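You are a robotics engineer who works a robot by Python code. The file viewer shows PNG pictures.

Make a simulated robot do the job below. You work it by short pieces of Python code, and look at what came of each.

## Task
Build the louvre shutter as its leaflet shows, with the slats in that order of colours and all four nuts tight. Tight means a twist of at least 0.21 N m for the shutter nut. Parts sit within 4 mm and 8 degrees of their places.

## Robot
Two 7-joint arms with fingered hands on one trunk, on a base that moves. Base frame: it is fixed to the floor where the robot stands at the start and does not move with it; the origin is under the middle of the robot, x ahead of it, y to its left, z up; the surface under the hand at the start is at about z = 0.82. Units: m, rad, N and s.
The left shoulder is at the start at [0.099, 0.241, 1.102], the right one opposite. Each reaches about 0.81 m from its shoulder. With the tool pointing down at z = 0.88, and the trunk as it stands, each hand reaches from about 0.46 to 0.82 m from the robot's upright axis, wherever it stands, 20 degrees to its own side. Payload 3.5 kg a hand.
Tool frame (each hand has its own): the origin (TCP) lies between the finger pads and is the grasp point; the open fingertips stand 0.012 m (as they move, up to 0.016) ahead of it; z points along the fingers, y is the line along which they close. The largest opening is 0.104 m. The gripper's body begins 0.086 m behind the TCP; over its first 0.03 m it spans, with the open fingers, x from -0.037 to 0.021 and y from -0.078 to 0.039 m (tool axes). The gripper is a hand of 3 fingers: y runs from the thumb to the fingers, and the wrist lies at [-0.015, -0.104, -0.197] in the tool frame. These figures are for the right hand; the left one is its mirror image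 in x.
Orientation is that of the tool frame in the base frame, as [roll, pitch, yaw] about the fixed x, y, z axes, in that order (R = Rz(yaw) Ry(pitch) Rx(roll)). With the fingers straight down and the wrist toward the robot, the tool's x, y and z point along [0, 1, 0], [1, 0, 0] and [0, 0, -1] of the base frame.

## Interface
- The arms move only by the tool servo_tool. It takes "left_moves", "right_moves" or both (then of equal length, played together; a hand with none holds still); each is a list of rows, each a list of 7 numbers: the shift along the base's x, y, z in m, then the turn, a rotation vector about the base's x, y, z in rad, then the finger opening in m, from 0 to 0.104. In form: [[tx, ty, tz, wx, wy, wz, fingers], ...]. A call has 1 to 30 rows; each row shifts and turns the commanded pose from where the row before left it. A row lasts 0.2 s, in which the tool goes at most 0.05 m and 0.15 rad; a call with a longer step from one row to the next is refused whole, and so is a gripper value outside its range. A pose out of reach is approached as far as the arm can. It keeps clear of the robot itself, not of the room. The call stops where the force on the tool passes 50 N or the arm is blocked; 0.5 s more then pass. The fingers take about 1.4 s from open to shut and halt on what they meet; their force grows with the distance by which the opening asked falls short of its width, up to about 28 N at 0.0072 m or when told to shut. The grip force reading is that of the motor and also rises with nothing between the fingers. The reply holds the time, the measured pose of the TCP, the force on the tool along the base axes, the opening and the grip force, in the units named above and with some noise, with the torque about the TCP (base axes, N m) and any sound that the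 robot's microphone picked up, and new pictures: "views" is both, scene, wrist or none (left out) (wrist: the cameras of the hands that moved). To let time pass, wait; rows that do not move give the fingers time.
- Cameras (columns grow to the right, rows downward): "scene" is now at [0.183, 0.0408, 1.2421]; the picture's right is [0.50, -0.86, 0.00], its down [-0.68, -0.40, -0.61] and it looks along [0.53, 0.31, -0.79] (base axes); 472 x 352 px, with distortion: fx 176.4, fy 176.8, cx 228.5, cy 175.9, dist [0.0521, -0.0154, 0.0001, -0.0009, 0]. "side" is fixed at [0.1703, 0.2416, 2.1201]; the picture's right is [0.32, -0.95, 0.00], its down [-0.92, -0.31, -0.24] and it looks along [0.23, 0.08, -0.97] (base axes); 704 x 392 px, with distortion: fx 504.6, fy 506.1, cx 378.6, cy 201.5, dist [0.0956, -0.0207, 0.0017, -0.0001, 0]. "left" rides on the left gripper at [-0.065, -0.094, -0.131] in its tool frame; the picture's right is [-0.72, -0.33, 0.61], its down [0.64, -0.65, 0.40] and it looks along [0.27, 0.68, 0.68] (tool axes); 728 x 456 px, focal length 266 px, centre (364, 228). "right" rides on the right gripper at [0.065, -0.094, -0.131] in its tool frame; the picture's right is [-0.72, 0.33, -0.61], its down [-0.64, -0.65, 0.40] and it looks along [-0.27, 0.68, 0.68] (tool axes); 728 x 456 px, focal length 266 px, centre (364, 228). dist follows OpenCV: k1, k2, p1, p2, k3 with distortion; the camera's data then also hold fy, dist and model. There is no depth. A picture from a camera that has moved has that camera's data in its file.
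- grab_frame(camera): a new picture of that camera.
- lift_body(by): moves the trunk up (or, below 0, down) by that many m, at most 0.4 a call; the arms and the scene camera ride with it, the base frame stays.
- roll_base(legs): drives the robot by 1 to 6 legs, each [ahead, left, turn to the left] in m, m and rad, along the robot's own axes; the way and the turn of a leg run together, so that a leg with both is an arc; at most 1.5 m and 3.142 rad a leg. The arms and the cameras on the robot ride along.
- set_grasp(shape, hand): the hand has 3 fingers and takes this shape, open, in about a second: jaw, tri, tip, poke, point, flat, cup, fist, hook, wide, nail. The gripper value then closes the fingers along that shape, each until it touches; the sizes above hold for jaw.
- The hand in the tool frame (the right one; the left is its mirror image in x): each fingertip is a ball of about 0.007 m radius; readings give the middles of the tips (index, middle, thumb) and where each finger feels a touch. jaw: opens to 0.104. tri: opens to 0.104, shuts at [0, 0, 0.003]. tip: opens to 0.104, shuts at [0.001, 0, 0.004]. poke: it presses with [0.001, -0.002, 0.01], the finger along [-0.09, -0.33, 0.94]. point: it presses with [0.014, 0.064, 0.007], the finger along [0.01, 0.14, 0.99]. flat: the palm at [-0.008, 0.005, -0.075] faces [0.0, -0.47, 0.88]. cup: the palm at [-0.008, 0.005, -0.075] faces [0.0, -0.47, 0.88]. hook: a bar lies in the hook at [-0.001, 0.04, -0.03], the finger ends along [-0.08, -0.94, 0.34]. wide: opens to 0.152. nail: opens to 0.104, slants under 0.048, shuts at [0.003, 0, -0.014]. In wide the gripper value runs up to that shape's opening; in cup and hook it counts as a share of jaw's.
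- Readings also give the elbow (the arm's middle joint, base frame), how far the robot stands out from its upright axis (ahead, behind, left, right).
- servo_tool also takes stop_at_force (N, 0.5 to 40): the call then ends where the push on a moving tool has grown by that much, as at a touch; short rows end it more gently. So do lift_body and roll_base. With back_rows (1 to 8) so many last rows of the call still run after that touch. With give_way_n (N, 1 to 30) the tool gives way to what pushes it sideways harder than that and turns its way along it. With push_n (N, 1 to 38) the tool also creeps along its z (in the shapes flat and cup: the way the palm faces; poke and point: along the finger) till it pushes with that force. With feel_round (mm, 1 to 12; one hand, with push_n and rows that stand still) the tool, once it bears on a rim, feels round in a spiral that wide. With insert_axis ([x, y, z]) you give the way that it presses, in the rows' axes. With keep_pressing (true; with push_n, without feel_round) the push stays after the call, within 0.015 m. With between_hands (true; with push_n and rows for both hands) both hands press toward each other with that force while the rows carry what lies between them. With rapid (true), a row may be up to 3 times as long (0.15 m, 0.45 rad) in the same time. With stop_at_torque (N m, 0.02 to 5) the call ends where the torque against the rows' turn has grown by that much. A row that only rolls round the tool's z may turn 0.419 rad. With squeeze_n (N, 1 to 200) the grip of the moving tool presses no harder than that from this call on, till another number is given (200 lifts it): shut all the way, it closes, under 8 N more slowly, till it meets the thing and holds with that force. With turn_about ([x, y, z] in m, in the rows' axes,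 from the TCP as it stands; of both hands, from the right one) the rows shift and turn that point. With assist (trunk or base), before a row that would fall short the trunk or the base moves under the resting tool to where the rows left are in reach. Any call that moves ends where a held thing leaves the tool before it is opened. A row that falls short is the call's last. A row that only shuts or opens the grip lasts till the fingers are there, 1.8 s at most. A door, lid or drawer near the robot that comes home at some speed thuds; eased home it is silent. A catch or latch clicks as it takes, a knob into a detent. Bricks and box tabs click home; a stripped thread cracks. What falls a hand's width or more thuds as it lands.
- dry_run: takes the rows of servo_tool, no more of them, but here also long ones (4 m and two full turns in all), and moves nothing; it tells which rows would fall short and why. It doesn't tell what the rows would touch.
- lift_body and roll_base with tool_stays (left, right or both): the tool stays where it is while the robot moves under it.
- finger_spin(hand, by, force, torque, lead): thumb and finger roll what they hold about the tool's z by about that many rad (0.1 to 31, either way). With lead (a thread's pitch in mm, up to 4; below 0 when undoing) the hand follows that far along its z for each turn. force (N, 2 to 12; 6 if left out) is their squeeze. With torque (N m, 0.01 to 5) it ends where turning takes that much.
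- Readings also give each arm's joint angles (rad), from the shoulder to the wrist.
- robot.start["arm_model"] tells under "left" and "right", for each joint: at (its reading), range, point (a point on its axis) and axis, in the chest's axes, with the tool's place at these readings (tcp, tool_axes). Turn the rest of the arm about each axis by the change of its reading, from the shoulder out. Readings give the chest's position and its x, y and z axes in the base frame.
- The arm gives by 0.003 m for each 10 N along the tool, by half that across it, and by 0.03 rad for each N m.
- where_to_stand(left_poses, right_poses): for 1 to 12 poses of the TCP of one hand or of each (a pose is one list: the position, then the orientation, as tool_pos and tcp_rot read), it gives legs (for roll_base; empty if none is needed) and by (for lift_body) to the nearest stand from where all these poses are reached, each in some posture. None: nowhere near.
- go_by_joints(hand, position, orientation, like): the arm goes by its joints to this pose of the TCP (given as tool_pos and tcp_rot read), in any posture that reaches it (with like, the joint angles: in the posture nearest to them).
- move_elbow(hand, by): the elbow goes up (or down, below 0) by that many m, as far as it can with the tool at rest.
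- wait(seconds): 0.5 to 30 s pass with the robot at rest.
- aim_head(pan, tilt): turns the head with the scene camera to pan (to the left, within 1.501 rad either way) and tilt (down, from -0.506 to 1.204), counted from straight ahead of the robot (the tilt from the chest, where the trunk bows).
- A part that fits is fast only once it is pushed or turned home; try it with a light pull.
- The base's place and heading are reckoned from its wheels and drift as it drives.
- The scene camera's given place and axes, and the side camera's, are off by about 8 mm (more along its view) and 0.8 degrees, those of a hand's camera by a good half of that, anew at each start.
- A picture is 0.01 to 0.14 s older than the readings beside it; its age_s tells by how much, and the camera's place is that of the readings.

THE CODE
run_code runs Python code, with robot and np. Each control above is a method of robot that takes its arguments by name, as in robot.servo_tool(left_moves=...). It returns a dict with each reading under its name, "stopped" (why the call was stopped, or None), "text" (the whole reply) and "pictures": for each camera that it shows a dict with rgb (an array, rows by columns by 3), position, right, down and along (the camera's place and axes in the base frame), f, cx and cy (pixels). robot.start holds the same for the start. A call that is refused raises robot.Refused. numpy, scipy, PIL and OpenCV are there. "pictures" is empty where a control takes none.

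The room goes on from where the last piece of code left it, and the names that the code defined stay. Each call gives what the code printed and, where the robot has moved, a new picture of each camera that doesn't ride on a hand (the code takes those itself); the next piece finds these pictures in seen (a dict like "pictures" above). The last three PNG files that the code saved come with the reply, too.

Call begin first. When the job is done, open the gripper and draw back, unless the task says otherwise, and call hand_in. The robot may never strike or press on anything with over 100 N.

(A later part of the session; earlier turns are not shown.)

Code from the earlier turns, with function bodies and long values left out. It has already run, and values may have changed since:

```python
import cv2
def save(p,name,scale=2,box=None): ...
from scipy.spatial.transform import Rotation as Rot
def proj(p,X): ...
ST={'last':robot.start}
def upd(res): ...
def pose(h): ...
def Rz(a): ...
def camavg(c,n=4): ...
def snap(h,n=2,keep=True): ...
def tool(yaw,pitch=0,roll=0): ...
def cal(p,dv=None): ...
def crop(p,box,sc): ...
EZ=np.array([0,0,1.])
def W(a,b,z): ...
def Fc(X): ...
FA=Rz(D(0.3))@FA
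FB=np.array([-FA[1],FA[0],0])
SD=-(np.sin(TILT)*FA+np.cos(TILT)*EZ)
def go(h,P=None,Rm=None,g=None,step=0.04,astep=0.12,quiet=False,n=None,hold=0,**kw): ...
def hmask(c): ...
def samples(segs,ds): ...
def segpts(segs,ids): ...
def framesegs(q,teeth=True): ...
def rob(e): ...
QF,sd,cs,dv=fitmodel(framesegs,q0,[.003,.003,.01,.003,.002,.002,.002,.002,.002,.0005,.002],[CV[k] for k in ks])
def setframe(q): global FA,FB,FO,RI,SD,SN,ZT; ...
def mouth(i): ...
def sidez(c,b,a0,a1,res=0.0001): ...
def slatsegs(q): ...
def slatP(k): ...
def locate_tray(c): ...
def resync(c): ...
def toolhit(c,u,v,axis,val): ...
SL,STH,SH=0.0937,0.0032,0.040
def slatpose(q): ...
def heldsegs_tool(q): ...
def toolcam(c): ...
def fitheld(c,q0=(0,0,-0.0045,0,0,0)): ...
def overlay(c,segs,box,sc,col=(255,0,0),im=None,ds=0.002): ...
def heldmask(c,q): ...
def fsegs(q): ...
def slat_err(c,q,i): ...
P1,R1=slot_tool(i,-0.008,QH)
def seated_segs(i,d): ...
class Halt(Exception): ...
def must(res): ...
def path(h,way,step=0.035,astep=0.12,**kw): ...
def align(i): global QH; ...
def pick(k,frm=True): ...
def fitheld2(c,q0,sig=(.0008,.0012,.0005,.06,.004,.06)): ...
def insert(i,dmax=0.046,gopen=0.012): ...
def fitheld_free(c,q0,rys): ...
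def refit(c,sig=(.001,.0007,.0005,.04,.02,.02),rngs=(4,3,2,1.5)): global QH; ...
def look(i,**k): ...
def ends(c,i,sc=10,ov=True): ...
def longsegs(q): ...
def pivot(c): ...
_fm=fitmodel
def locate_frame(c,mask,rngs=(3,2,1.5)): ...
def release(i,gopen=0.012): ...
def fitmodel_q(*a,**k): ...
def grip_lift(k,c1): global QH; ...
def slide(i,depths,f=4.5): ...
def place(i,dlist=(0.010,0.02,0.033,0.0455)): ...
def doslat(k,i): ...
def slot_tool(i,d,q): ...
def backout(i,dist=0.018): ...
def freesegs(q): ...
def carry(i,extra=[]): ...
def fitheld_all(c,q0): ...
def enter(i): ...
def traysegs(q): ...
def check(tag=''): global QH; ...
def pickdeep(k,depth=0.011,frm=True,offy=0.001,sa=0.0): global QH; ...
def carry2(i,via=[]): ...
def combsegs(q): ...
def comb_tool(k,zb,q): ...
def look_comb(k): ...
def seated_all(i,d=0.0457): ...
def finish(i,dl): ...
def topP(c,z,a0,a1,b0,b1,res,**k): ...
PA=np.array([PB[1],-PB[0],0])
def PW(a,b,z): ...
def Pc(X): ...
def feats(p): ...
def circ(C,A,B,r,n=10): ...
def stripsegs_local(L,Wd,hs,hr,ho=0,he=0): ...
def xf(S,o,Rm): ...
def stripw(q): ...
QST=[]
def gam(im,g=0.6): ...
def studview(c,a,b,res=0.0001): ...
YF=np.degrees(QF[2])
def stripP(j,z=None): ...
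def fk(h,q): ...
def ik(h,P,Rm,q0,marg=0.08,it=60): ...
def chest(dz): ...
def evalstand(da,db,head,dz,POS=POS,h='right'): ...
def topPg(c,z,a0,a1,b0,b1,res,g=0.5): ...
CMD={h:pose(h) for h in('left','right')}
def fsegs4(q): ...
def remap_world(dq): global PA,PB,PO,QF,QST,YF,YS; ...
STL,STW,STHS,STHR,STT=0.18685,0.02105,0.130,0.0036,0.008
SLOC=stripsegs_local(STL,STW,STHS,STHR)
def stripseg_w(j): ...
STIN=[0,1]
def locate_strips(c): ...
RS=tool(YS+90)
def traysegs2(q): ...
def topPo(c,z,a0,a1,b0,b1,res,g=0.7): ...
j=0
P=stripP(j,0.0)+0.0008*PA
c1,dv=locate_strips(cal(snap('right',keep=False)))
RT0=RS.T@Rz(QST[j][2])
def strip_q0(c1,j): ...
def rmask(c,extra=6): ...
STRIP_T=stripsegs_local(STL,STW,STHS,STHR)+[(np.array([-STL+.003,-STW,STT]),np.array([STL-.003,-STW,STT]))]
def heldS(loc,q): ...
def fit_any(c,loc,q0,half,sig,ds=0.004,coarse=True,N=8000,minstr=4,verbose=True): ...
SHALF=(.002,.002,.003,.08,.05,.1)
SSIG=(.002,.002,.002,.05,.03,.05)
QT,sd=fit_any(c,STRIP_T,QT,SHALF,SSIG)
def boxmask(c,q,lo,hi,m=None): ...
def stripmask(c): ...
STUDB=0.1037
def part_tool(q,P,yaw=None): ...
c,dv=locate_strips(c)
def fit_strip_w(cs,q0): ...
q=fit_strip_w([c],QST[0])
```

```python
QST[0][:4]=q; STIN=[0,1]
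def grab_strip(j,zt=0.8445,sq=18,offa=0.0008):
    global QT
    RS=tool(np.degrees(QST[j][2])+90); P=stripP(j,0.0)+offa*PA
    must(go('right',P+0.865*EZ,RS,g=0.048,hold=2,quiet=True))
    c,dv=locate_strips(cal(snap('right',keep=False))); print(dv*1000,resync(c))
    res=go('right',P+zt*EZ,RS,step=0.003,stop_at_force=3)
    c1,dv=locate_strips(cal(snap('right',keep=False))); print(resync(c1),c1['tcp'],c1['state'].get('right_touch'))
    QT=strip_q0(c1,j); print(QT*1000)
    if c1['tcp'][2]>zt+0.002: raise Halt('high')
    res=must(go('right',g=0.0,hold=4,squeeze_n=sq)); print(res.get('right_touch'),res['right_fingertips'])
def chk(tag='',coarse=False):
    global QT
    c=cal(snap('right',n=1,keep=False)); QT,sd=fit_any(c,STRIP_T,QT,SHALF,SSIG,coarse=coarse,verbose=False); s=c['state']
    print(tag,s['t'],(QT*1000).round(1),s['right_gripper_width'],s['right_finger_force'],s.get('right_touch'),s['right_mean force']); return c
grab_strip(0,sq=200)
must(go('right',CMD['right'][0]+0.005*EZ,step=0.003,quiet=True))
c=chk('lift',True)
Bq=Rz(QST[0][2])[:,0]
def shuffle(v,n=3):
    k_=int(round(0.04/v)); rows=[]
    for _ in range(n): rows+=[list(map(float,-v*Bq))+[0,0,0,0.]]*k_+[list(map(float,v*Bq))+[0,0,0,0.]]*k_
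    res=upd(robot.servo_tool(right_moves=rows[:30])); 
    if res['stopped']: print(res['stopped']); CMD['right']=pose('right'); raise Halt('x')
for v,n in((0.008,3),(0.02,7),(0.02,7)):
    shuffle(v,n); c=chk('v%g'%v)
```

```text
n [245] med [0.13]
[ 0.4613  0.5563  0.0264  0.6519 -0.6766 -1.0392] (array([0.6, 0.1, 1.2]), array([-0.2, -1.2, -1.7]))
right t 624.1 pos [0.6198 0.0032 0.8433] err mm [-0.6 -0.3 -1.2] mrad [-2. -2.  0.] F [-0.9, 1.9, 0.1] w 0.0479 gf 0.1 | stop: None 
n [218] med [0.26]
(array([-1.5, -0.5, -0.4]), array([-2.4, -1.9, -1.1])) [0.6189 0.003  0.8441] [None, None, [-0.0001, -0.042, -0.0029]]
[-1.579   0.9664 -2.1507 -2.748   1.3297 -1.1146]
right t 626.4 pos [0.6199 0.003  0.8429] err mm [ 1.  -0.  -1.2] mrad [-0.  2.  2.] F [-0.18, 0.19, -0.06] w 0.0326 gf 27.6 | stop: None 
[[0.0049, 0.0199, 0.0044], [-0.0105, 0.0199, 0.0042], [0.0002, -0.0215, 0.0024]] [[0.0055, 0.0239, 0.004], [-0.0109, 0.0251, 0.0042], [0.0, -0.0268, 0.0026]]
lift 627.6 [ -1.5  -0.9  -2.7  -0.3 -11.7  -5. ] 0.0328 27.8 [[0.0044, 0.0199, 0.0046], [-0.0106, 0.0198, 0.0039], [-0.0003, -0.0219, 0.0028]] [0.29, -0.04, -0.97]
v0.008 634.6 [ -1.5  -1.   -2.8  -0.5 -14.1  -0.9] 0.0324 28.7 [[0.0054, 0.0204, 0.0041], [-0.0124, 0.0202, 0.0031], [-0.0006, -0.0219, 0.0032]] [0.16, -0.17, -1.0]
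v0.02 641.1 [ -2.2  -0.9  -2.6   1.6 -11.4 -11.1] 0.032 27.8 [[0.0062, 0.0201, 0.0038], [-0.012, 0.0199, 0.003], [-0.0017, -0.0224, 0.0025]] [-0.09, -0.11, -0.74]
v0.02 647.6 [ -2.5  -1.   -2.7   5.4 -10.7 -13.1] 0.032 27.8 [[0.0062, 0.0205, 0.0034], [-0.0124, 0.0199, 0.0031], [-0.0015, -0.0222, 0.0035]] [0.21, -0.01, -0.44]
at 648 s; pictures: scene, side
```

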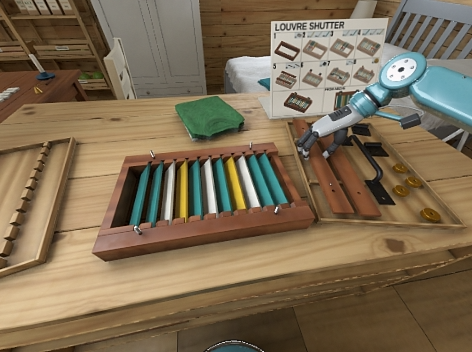

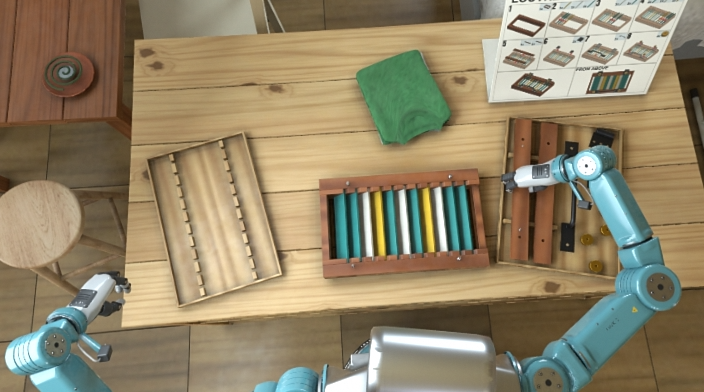

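```python
STIN=[1]
path('right',[(np.r_[CMD['right'][0][:2],0.885],CMD['right'][1])],step=0.006); c=chk('up')
path('right',[(np.r_[CMD['right'][0][:2],0.915],CMD['right'][1])],step=0.007); c=chk('up2')
path('right',[(W(0.17,0.08,0.917),tool(YF+45))],step=0.009,astep=0.04); c=chk('mid')
P1,R1=part_tool(QT,W(0,STUDB,0.915))
path('right',[(P1,R1)],step=0.009,astep=0.04); c=chk('over',True)
def fsegs_vis(q):
    S=framesegs(QF)
    for i in range(11):
        T=mouth(i)+(0.0457-SH)*SD
    return S
def locate_frameR(c,mask,segf=None,rngs=(4,3,2,1.5)):
    r_=_fm(segf or (lambda q:framesegs(QF)),[0],[1],[c],ds=0.003,vsig=(0.001,0.0012),masks=[mask],rngs=rngs,verbose=False); return r_[2][0],r_[3][0]
def hole_err(c,q,b,zoff=STT,hs=STHS):
    o,Rh=slatpose(q); out=[]
    for e in(1,-1):   # tool +x is the frame's left
        X=c['tcp']+c['R']@(o+Rh@np.array([e*hs,0,zoff])); out.append(Fc(X)-[-e*0.13,b,0.893])
    return np.array(out)*1000
c,dv=locate_frameR(c,stripmask(c)); print(dv*1000,resync(c),hole_err(c,QT,STUDB))
im=overlay(toolcam(c),heldS(STRIP_T,QT),(0,0,560,456),2.8,ds=0.004)
save(overlay(c,framesegs(QF),(0,0,560,456),2.8,(0,255,0),im,ds=0.003),'r.png',1)
```

```text
up 649.5 [ -2.1  -0.9  -2.3  10.6  18.6 -12.6] 0.0311 28.6 [[0.0063, 0.0199, 0.0038], [-0.0098, 0.0205, 0.0037], [0.0, -0.0221, 0.0029]] [0.1, -0.35, -0.98]
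up2 651.5 [ -2.1  -1.   -2.3  12.8  17.9 -12.3] 0.0311 27.7 [[0.0053, 0.0202, 0.0037], [-0.0102, 0.0201, 0.0046], [0.0004, -0.0223, 0.0036]] [0.29, 0.3, -1.14]
mid 655.6 [-2.5 -1.1 -2.5 10.2  4.8  9.6] 0.0316 28.0 [[0.0049, 0.02, 0.0044], [-0.0119, 0.0202, 0.0042], [-0.001, -0.0215, 0.0035]] [0.48, -0.25, -0.72]
over 660.5 [-2.5 -1.  -2.3 14.1  9.6 -6.1] 0.0315 27.6 [[0.0049, 0.0197, 0.0038], [-0.0121, 0.0203, 0.0038], [-0.0016, -0.0223, 0.0034]] [0.14, 0.21, -0.82]
[-0.4155  0.3622 -0.6833 -0.1382 -0.0741  0.6073] (array([ 1.3, -1.2, -0.7]), array([ 2. , -1.1,  8. ])) [[ 1.6395 -2.2475 13.9226]
 [ 1.5617  3.915  12.3403]]
at 660 s; pictures: scene, side, r.png
```

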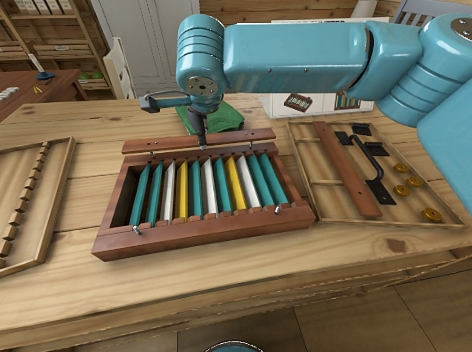

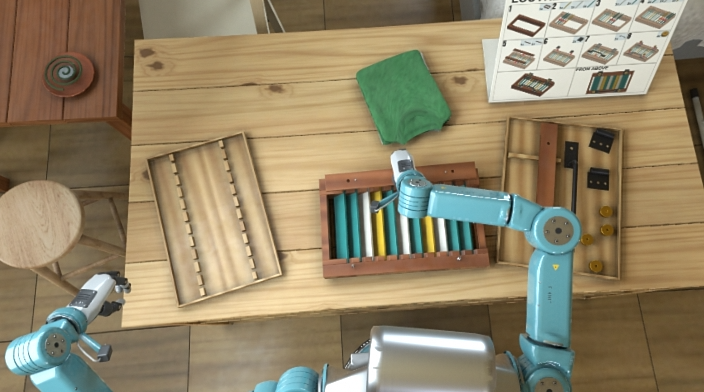

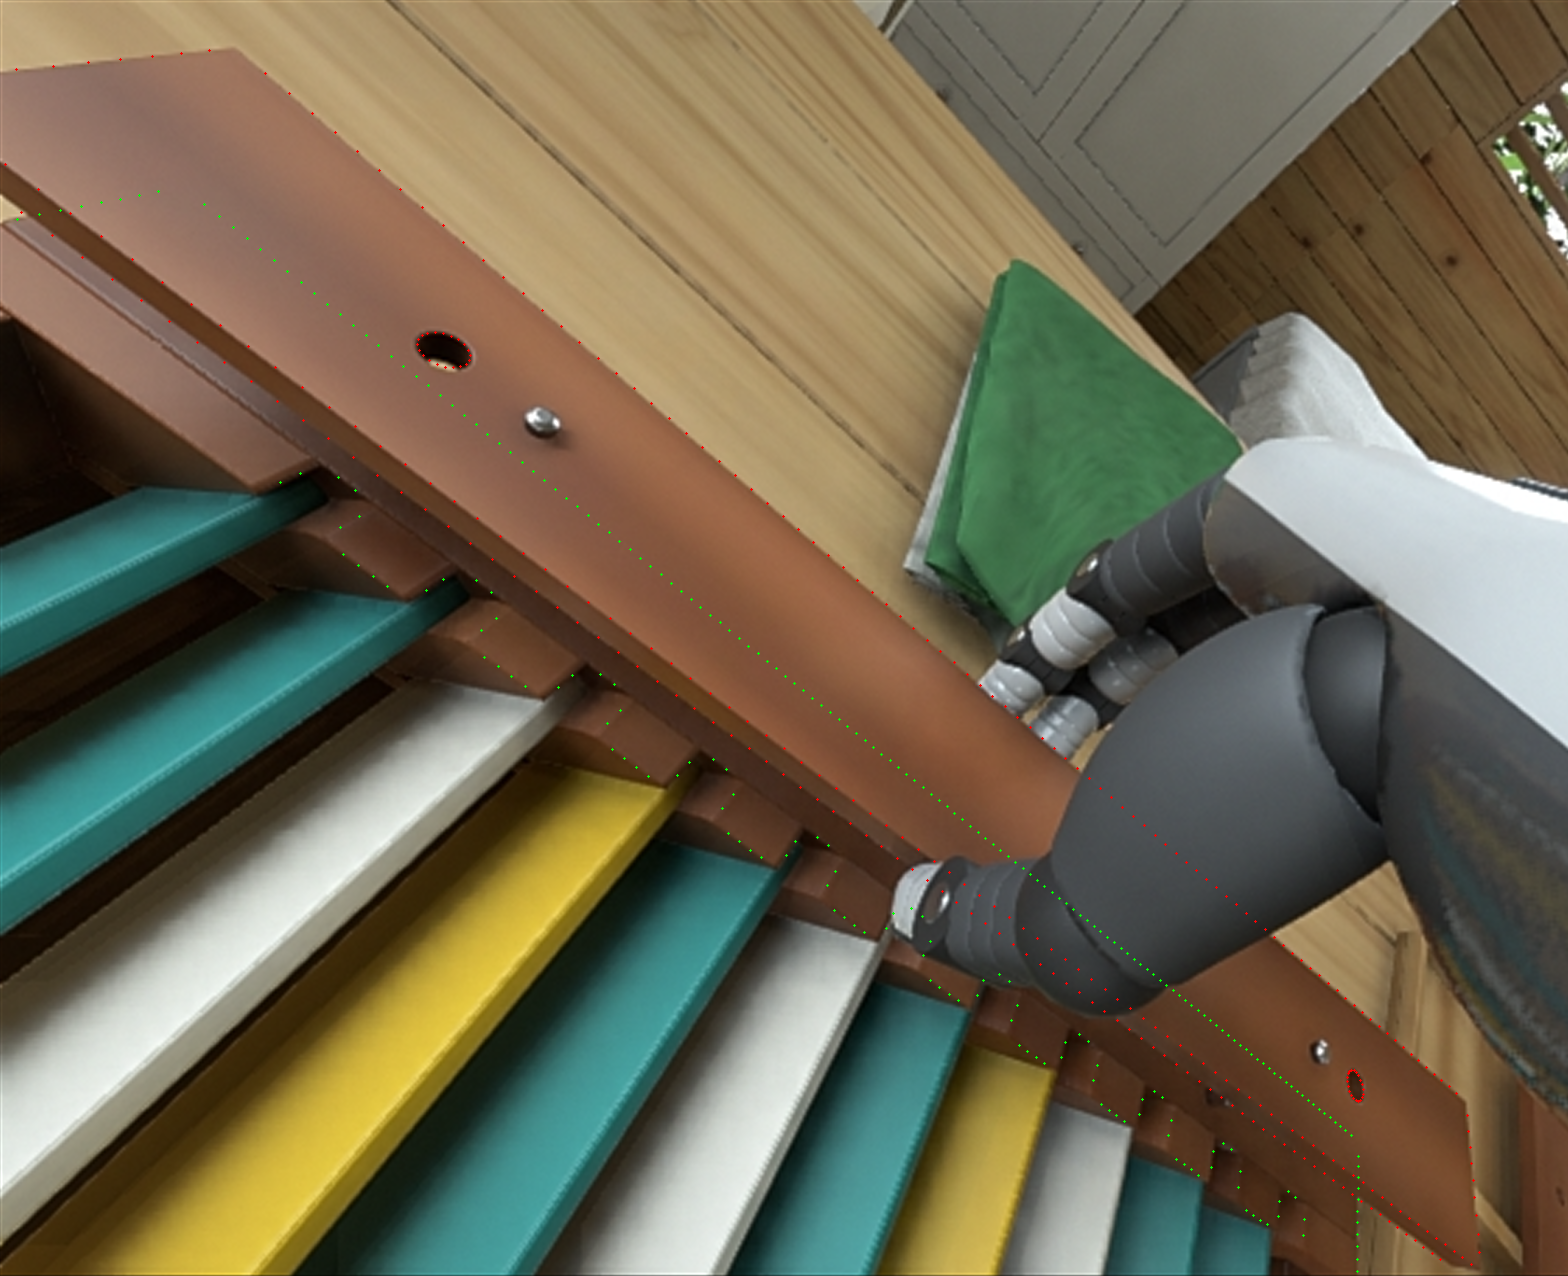

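```python
import inspect
c=chk()
c2,dv=locate_frameR(c,stripmask(c)); print(dv*1000,resync(c2)); print(hole_err(c2,QT,STUDB).round(1))
save(gam(c['rgb']),'a.png') if False else None
```

```text
 661.0 [-2.5 -1.  -2.3 13.8  9.4 -6. ] 0.0315 28.2 [[0.0052, 0.0195, 0.0044], [-0.0124, 0.019, 0.0043], [-0.0008, -0.0218, 0.0028]] [-0.26, 0.05, -0.69]
[-0.4443  0.3784 -0.6888  0.0107 -0.0023  0.6456] (array([ 0. , -0.1,  0.1]), array([0.2, 0.1, 0. ]))
[[ 1.7 -2.3 14. ]
 [ 1.6  3.9 12.4]]
at 661 s; pictures: scene, side
```

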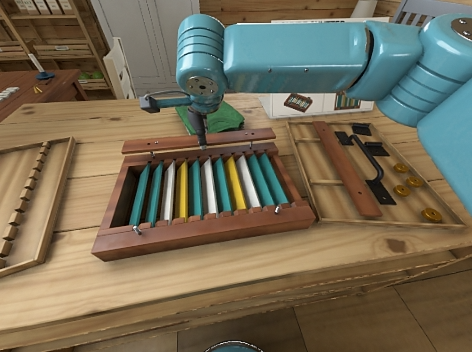

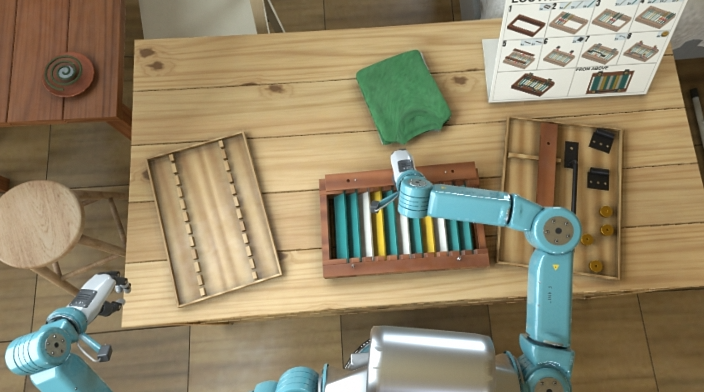

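```python
def look_strip(b,show=True,name='a.png'):
    c=chk()
    c2,dv=locate_frameR(c,stripmask(c)); print('dv',(dv*1000).round(1),'resync',resync(c2)); e=hole_err(c2,QT,b); print(e.round(1))
    if show:
        im=crop(c2,(0,0,728,456),2)
        im=gam(im,0.7)
        im=overlay(c2,[(c2['tcp']+c2['R']@a,c2['tcp']+c2['R']@b_) for a,b_ in heldS(STRIP_T,QT)],(0,0,728,456),2,im=im,ds=0.004,col=(0,255,0))
        S=[]
        for a in(-.13,.13): S+=circ(W(a,b,0.893),FA,FB,0.003)
        im=overlay(c2,S,(0,0,728,456),2,im=im,col=(255,0,0))
        save(im,name,1)
    return c2,e
P,Rm=part_tool(QT,W(0,STUDB,0.893+0.008+0.006))
print(P-CMD['right'][0],Rot.from_matrix(Rm@CMD['right'][1].T).as_rotvec())
res=go('right',P,Rm,step=0.002,astep=0.01,stop_at_force=3)
c2,e=look_strip(STUDB)
```

```text
[-0.0014  0.0012 -0.0072] [-0.0049 -0.0041 -0.0236]
right t 662.1 pos [0.5296 0.3077 0.9045] err mm [ 0.2 -0.2 -0.1] mrad [-3.  2.  1.] F [-0.2, -1.0, 0.1] w 0.0318 gf 28.6 | stop: None 
 662.6 [-2.3 -1.1 -2.4 11.9 -2.4 -9. ] 0.0318 27.6 [[0.0051, 0.0196, 0.0046], [-0.0107, 0.02, 0.0043], [-0.0011, -0.0217, 0.0029]] [0.05, 0.17, -0.87]
dv [-0.2  0.8  0.3  0.1  0.   0.1] resync (array([0.9, 1.1, 0.3]), array([-2.5,  2.5,  0.7]))
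[[-0.6  0.7  4.7]
 [-0.7  1.6  8.1]]
at 663 s; pictures: scene, side, a.png
```

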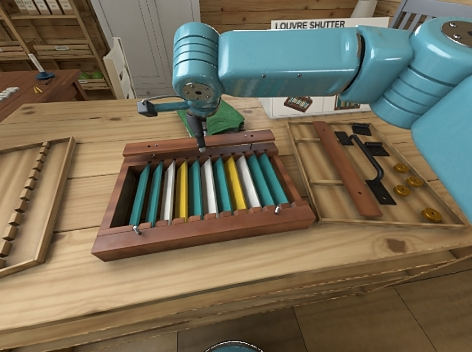

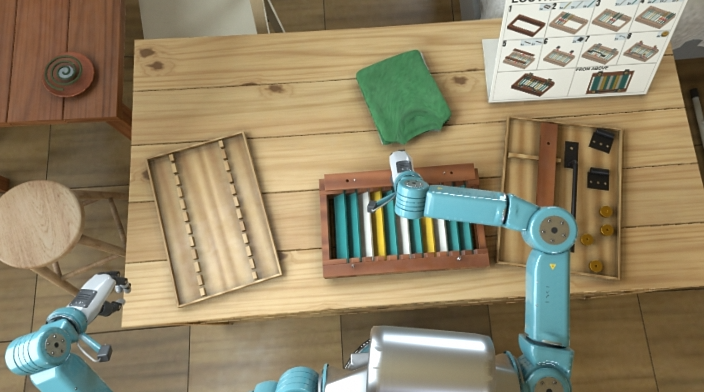

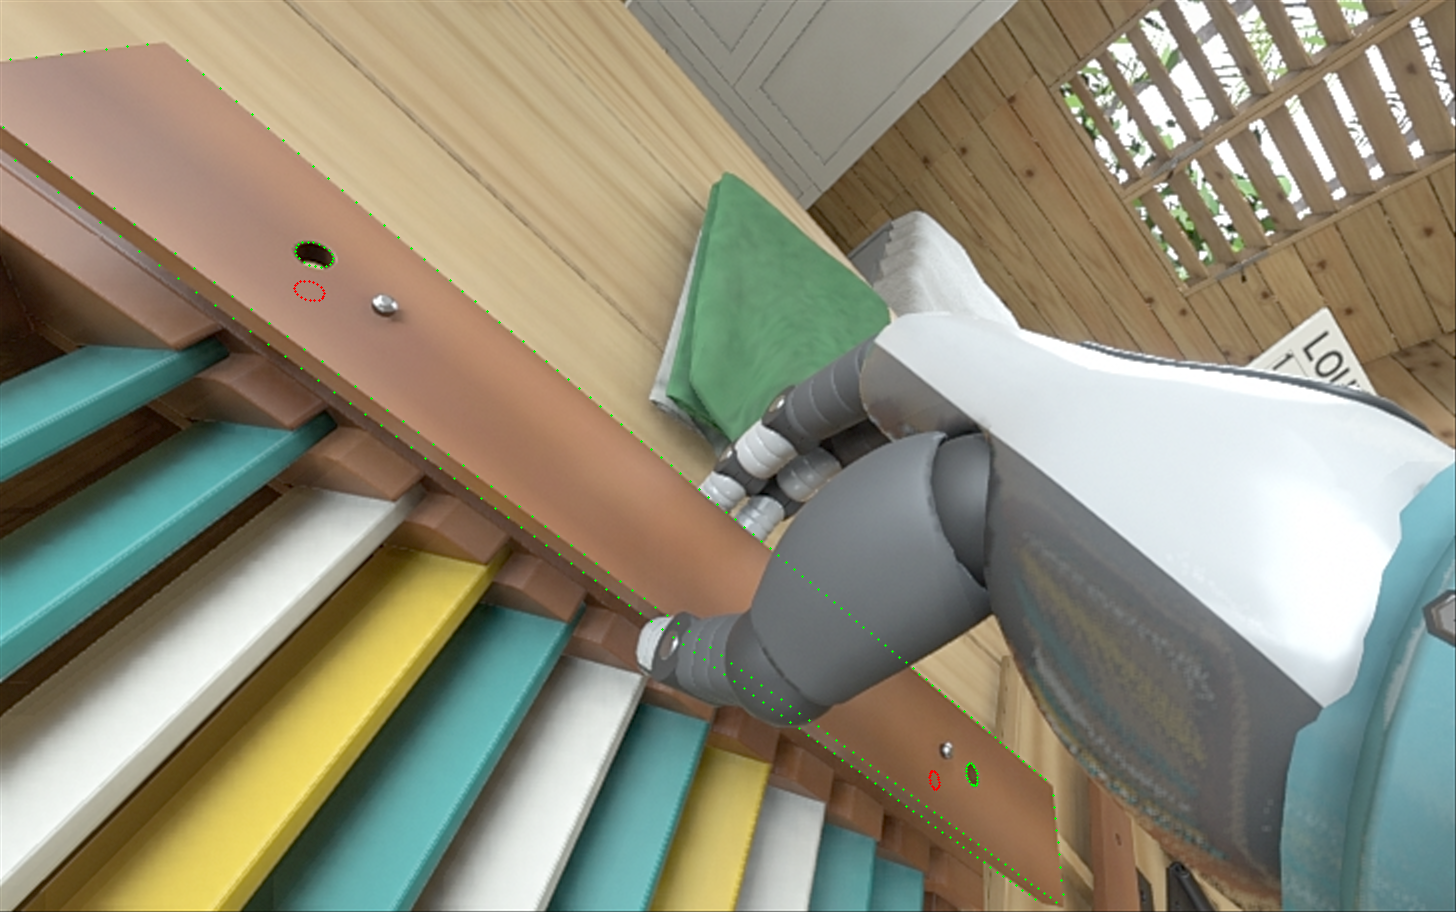

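```python
P,Rm=part_tool(QT,W(0,STUDB,0.893+0.008+0.002))
print(P-CMD['right'][0],Rot.from_matrix(Rm@CMD['right'][1].T).as_rotvec())
res=go('right',P,Rm,step=0.0015,astep=0.005,stop_at_force=3)
c2,e=look_strip(STUDB)
s=camavg('scene',3)
save(gam(crop(s,(110,110,290,180),7),0.7),'b.png',1)
```

```text
[-0.0008 -0.0011 -0.0044] [ 0.0127  0.0038 -0.0037]
right t 663.9 pos [0.5294 0.3076 0.8996] err mm [-0.1 -0.3 -1. ] mrad [ 7.  1. -5.] F [0.7, 0.5, -1.1] w 0.0318 gf 28.0 | stop: None 
 664.5 [-2.3 -1.1 -2.4 11.  -2.5 -8.8] 0.0318 28.2 [[0.0049, 0.0202, 0.0042], [-0.0111, 0.0204, 0.0038], [-0.0009, -0.0224, 0.0034]] [-0.07, 0.16, -0.86]
dv [ 0.3 -0.3  0.4 -0.4 -0.2  0.5] resync (array([-0.6, -0.2, -0.9]), array([ 5.4, -0.3, -4.8]))
[[-0.1  0.   1.7]
 [-0.1 -1.3  0.5]]
at 664 s; pictures: scene, side, a.png, b.png
```

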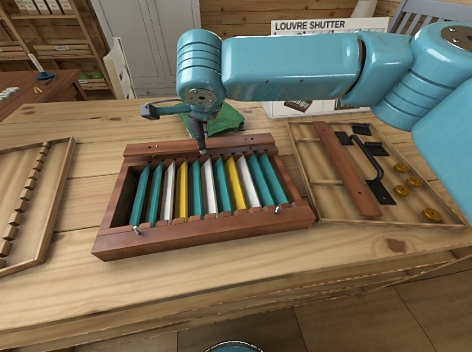

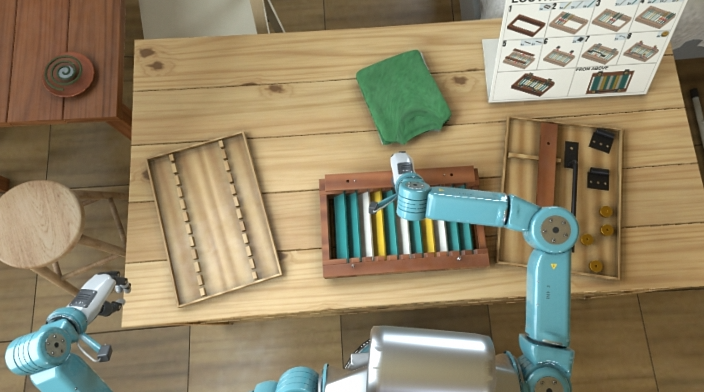

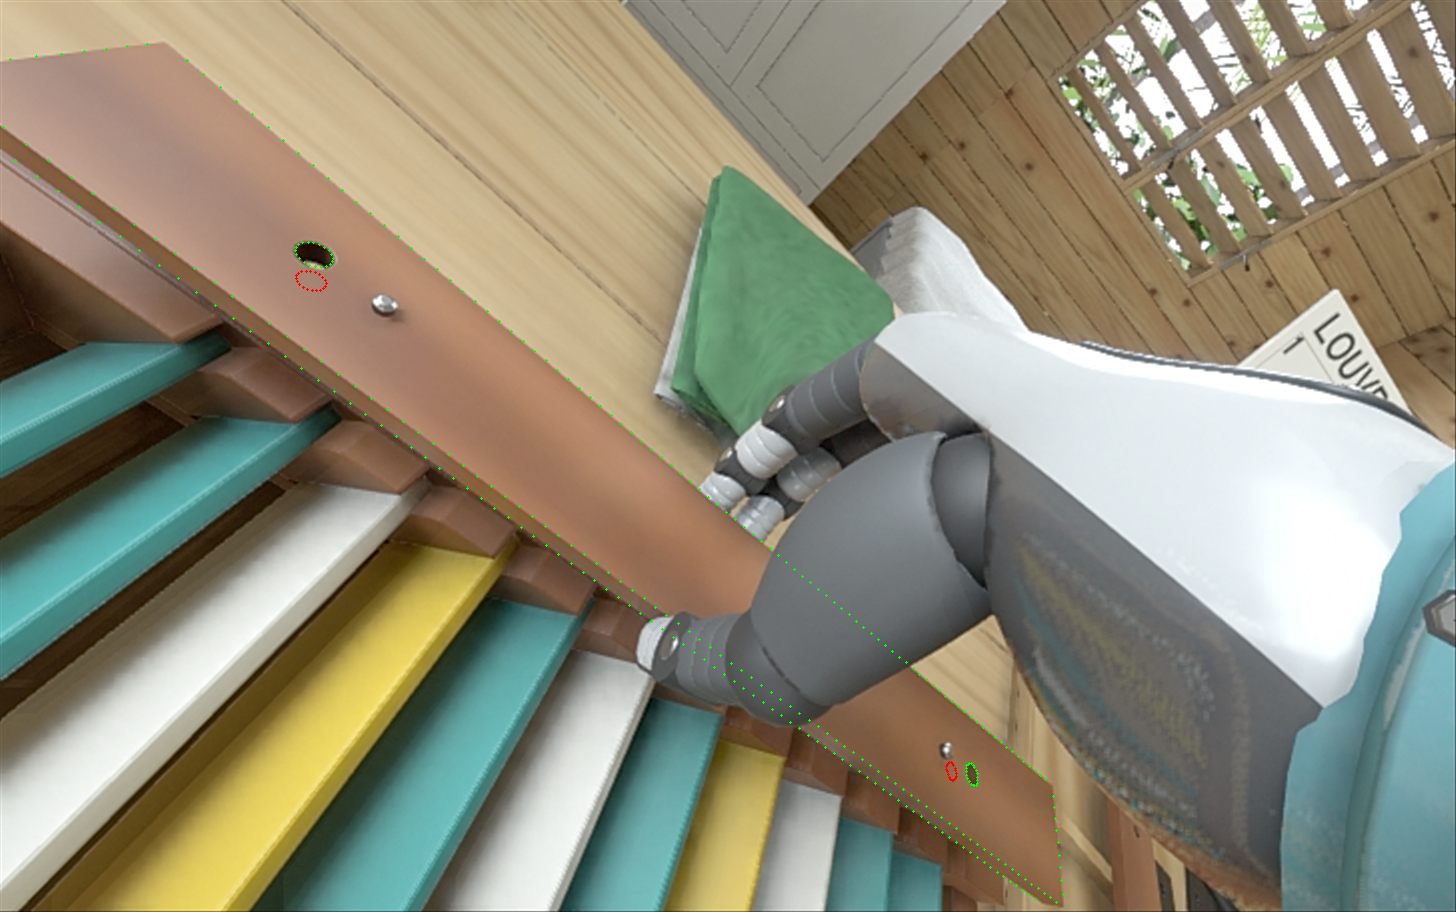

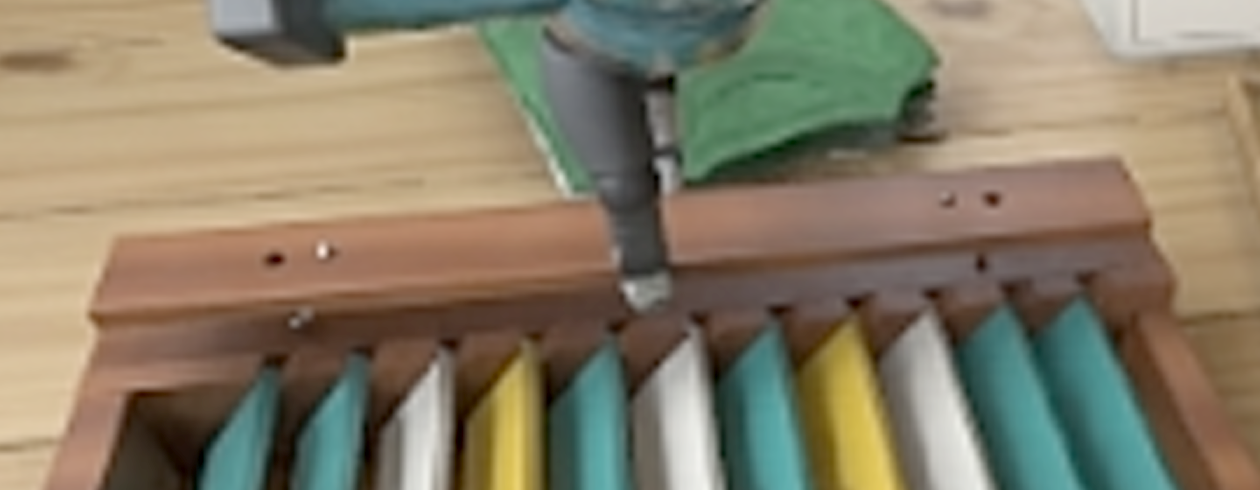

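```python
P,Rm=part_tool(QT,W(0,STUDB,0.893+0.008-0.004))
print(P-CMD['right'][0],Rot.from_matrix(Rm@CMD['right'][1].T).as_rotvec())
res=go('right',P,Rm,step=0.001,astep=0.005,stop_at_force=3)
c2,e=look_strip(STUDB)
```

```text
[ 0.0006  0.0002 -0.0051] [-0.0057  0.0011  0.0049]
right t 666.1 pos [0.5298 0.308  0.8966] err mm [0.3 0.2 2. ] mrad [-1. -2. -1.] F [0.2, 0.0, -0.5] w 0.0318 gf 28.6 | stop: None 
 666.6 [-2.4 -1.1 -2.4 10.5 -2.7 -9.3] 0.0318 27.6 [[0.0047, 0.0194, 0.0038], [-0.0113, 0.0204, 0.0041], [-0.0008, -0.022, 0.0023]] [-0.2, -0.23, -0.72]
dv [-0.3 -0.4 -0.3 -0.1 -0.1  0.4] resync (array([-0.4, -0.2,  1.1]), array([-0.4, -2.5, -0.9]))
[[ 0.2 -0.3 -3.1]
 [ 0.2 -0.5 -2.7]]
at 667 s; pictures: scene, side, a.png
```

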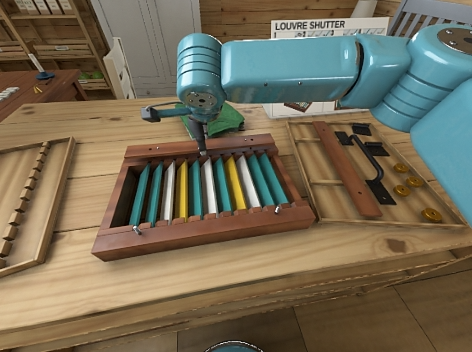

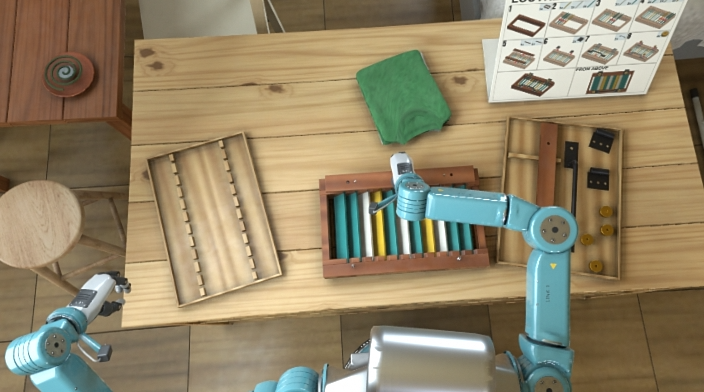

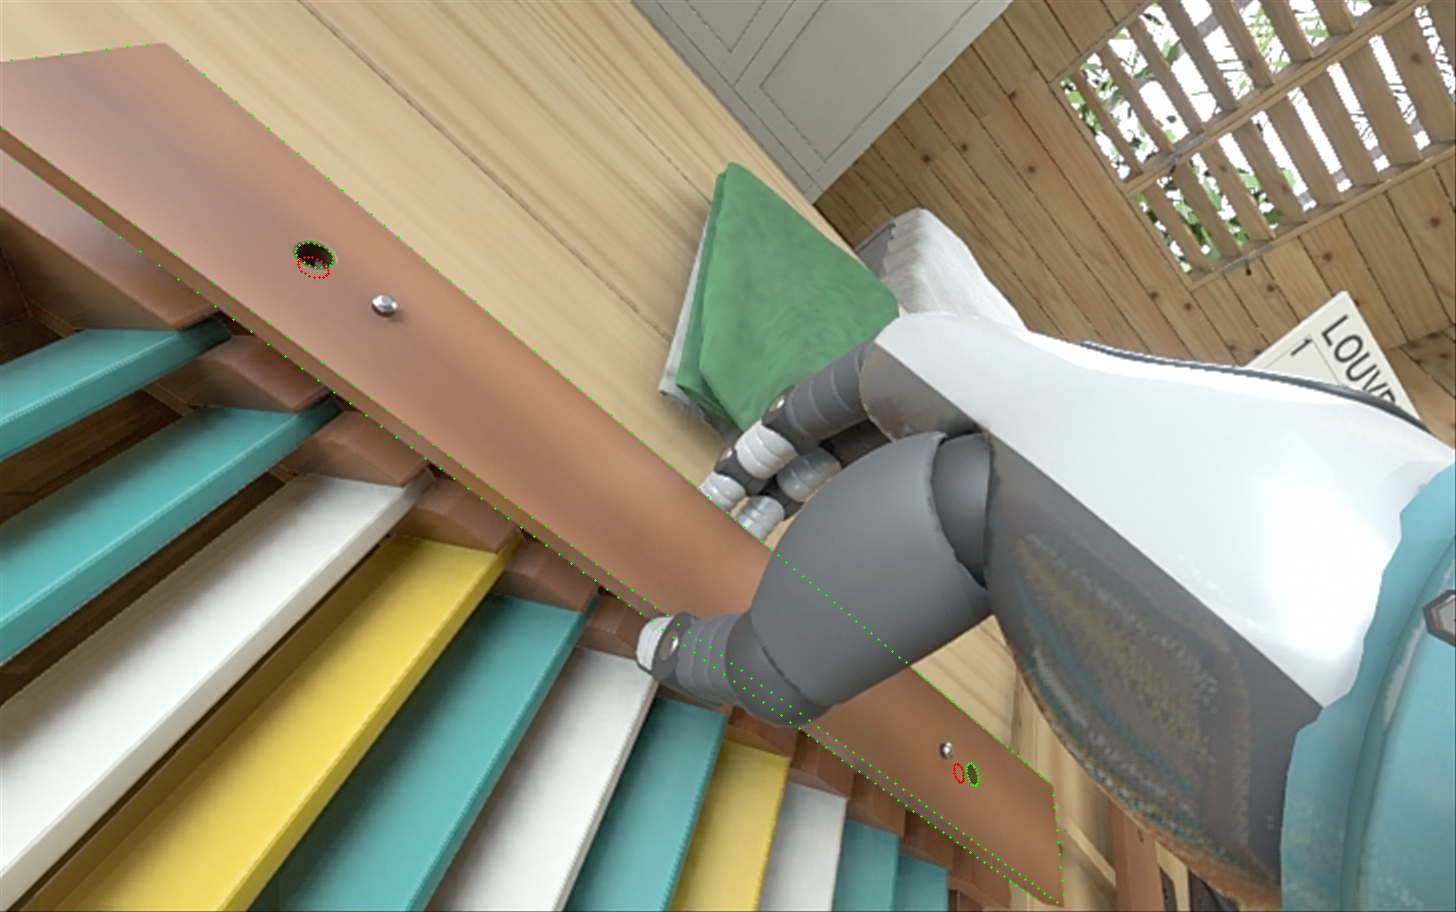

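```python
P,Rm=part_tool(QT,W(0,STUDB,0.8795))
res=go('right',P,Rm,step=0.002,astep=0.005,stop_at_force=3)
c2,e=look_strip(STUDB)
print(c2['state']['right_fingertips'])
```

```text
right t 667.7 pos [0.5286 0.308  0.8925] err mm [-0.8  0.1 15.4] mrad [-1. -3.  3.] F [-0.6, 0.1, -1.3] w 0.0315 gf 28.3 | stop: stopped in row 3 (right hand): the force on the tool changed by as much as was asked; the commanded pose now lies on the row's line, as far along as the tool got 
 668.2 [-2.5 -1.1 -2.3 11.9  8.1 -8.5] 0.0315 28.2 [[0.0045, 0.0206, 0.0045], [-0.0127, 0.0193, 0.0043], [-0.0011, -0.0226, 0.0028]] [0.12, 1.04, -1.06]
dv [ 0.7 -0.3 -0.3 -0.1 -0.1  0.3] resync (array([ 0.6, -0.9,  0.4]), array([ 0.9, -0.2, -1.7]))
[[ 0.6 -0.5 -4.5]
 [ 0.6 -0.5 -7. ]]
[[0.0056, 0.0243, 0.0037], [-0.0122, 0.0249, 0.0034], [-0.0008, -0.0271, 0.0028]]
at 668 s; pictures: scene, side, a.png
```

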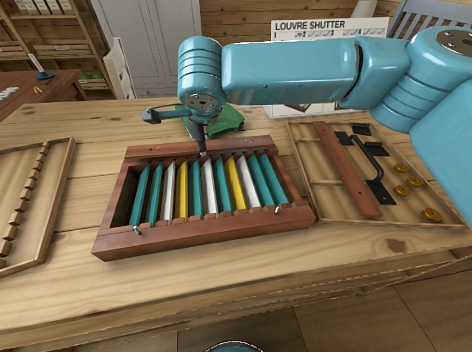

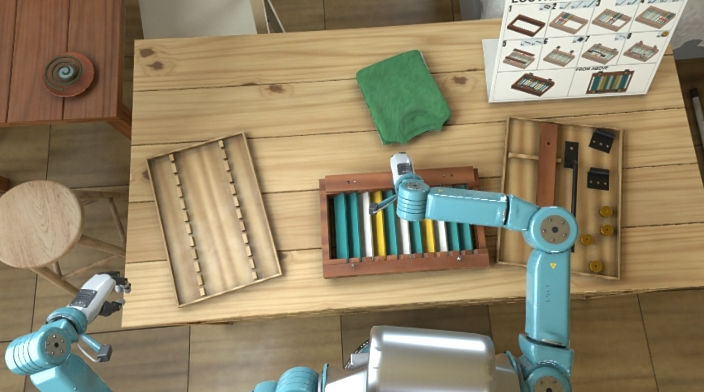

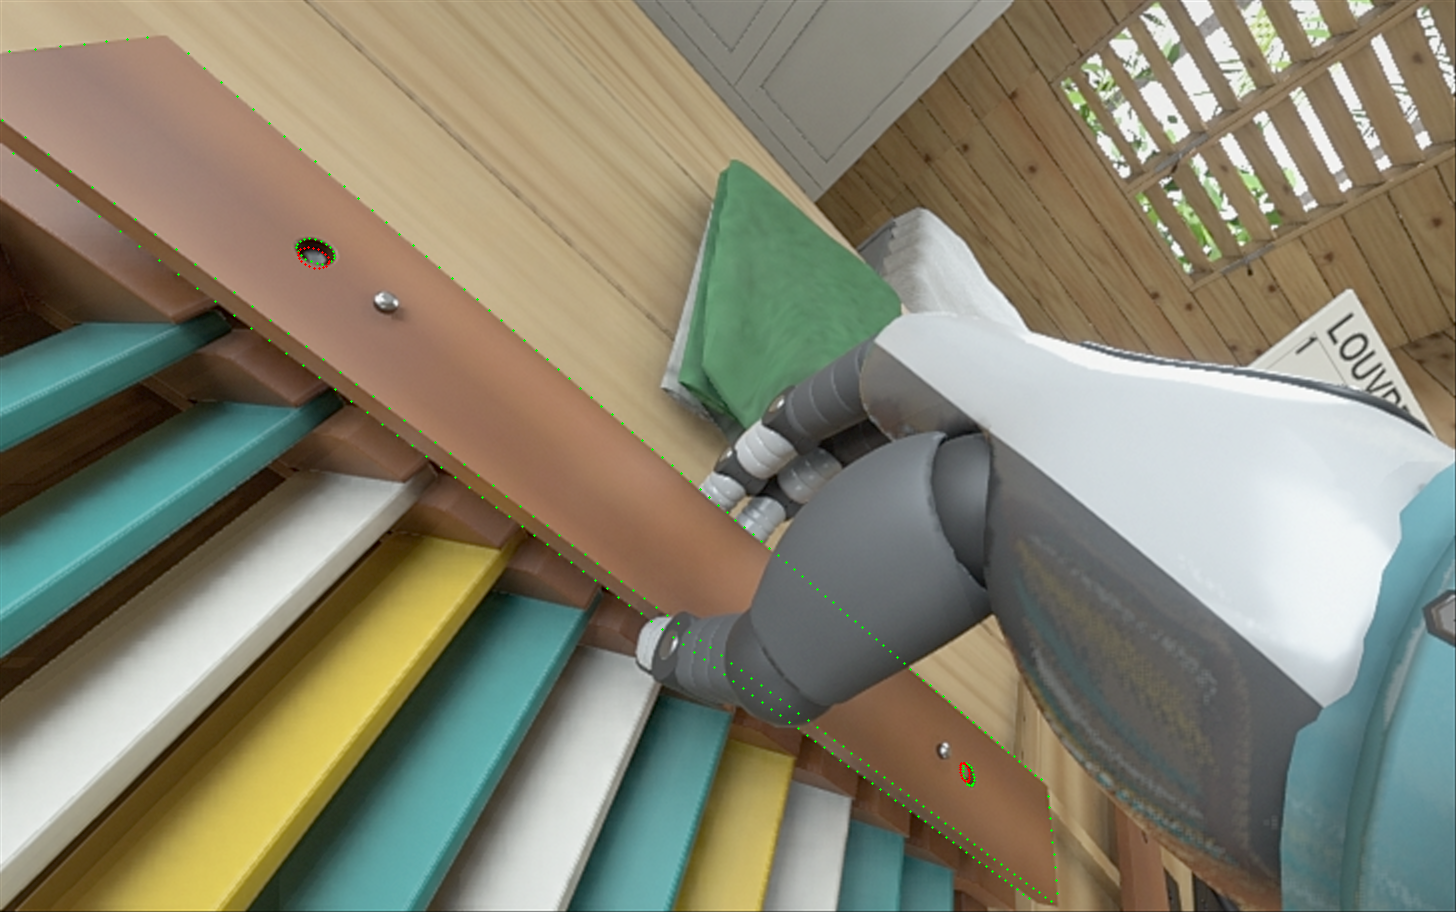

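```python
P,Rm=part_tool(QT,W(0,STUDB,0.889))
print(P-CMD['right'][0],Rot.from_matrix(Rm@CMD['right'][1].T).as_rotvec())
res=go('right',P,Rm,step=0.001,astep=0.005,stop_at_force=5)
c2,e=look_strip(STUDB)
```

```text
[ 0.0002  0.0008 -0.0063] [-0.0095 -0.0026 -0.0002]
right t 669.9 pos [0.5299 0.3075 0.8876] err mm [ 0.5 -0.4  0.9] mrad [2. 1. 2.] F [-0.7, 0.6, -1.2] w 0.0315 gf 28.5 | stop: None 
 670.4 [-2.6 -1.1 -2.3 13.1  3.2 -5.6] 0.0315 28.0 [[0.0055, 0.0205, 0.0041], [-0.012, 0.0197, 0.0043], [-0.0003, -0.0219, 0.0026]] [0.15, -0.19, -1.01]
dv [-0. -0. -0. -0. -0.  0.] resync (array([ 0.1, -0.6,  0.7]), array([ 1.5, -0.1,  1.6]))
[[  0.8   0.  -11.8]
 [  0.8  -0.4 -10.9]]
at 670 s; pictures: scene, side, a.png
```

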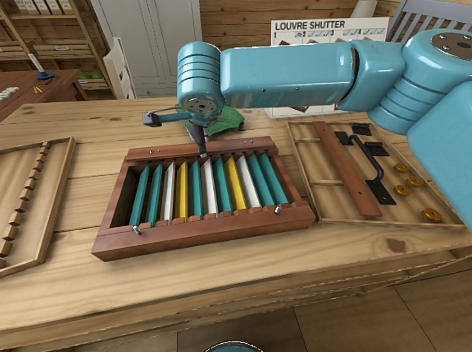

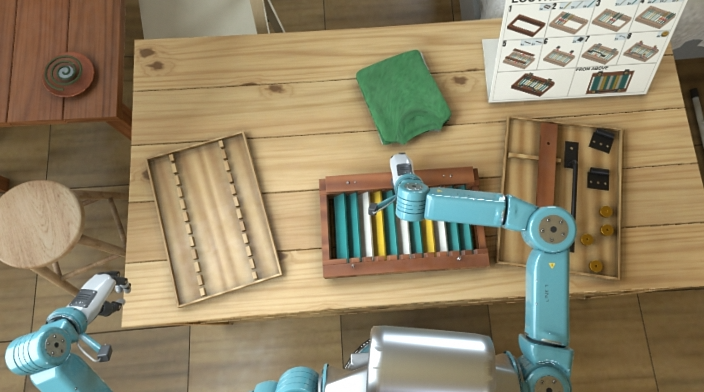

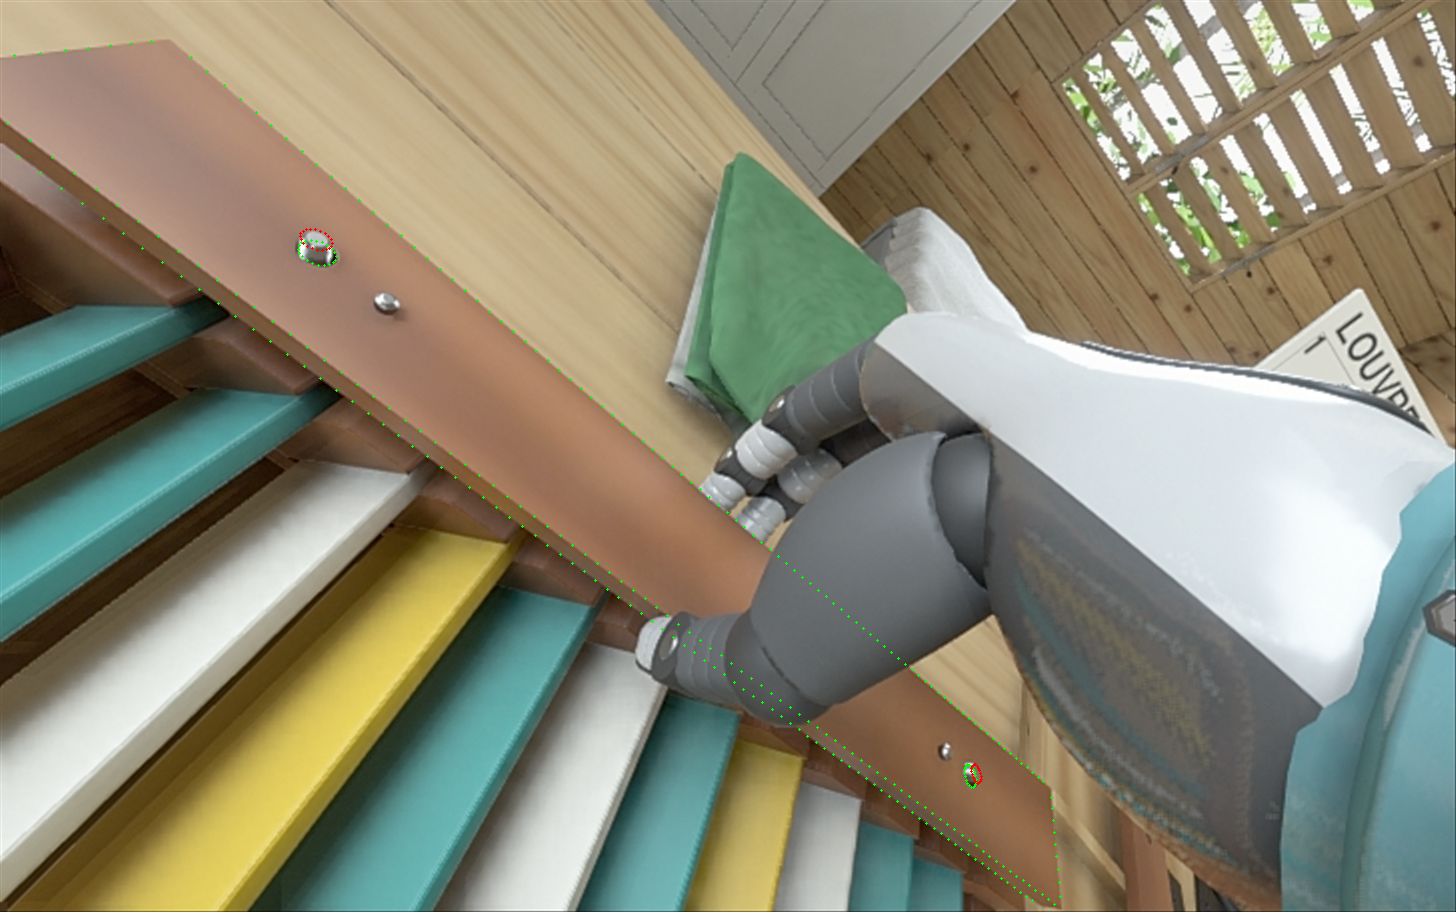

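```python
P,Rm=part_tool(QT,W(0,STUDB,0.8785))
res=go('right',P,Rm,step=0.001,astep=0.005,stop_at_force=5)
c2,e=look_strip(STUDB)
```

```text
right t 673.0 pos [0.5284 0.309  0.8765] err mm [-0.9  0.9  0.3] mrad [-3.  0. -1.] F [-0.2, -0.9, -0.1] w 0.0315 gf 28.3 | stop: None 
 673.5 [-3.  -1.1 -2.3 12.9  7.9 -5.4] 0.0315 28.0 [[0.0047, 0.0197, 0.004], [-0.0122, 0.0202, 0.0036], [-0.0006, -0.0219, 0.0023]] [0.5, -0.17, -0.75]
dv [-0.1  0.2  0.3  0.1  0.   0. ] resync (array([0. , 1. , 0.5]), array([-2.6, -1.7, -1.3]))
[[ -0.5   0.5 -21.8]
 [ -0.5   0.2 -22.3]]
at 674 s; pictures: scene, side, a.png
```

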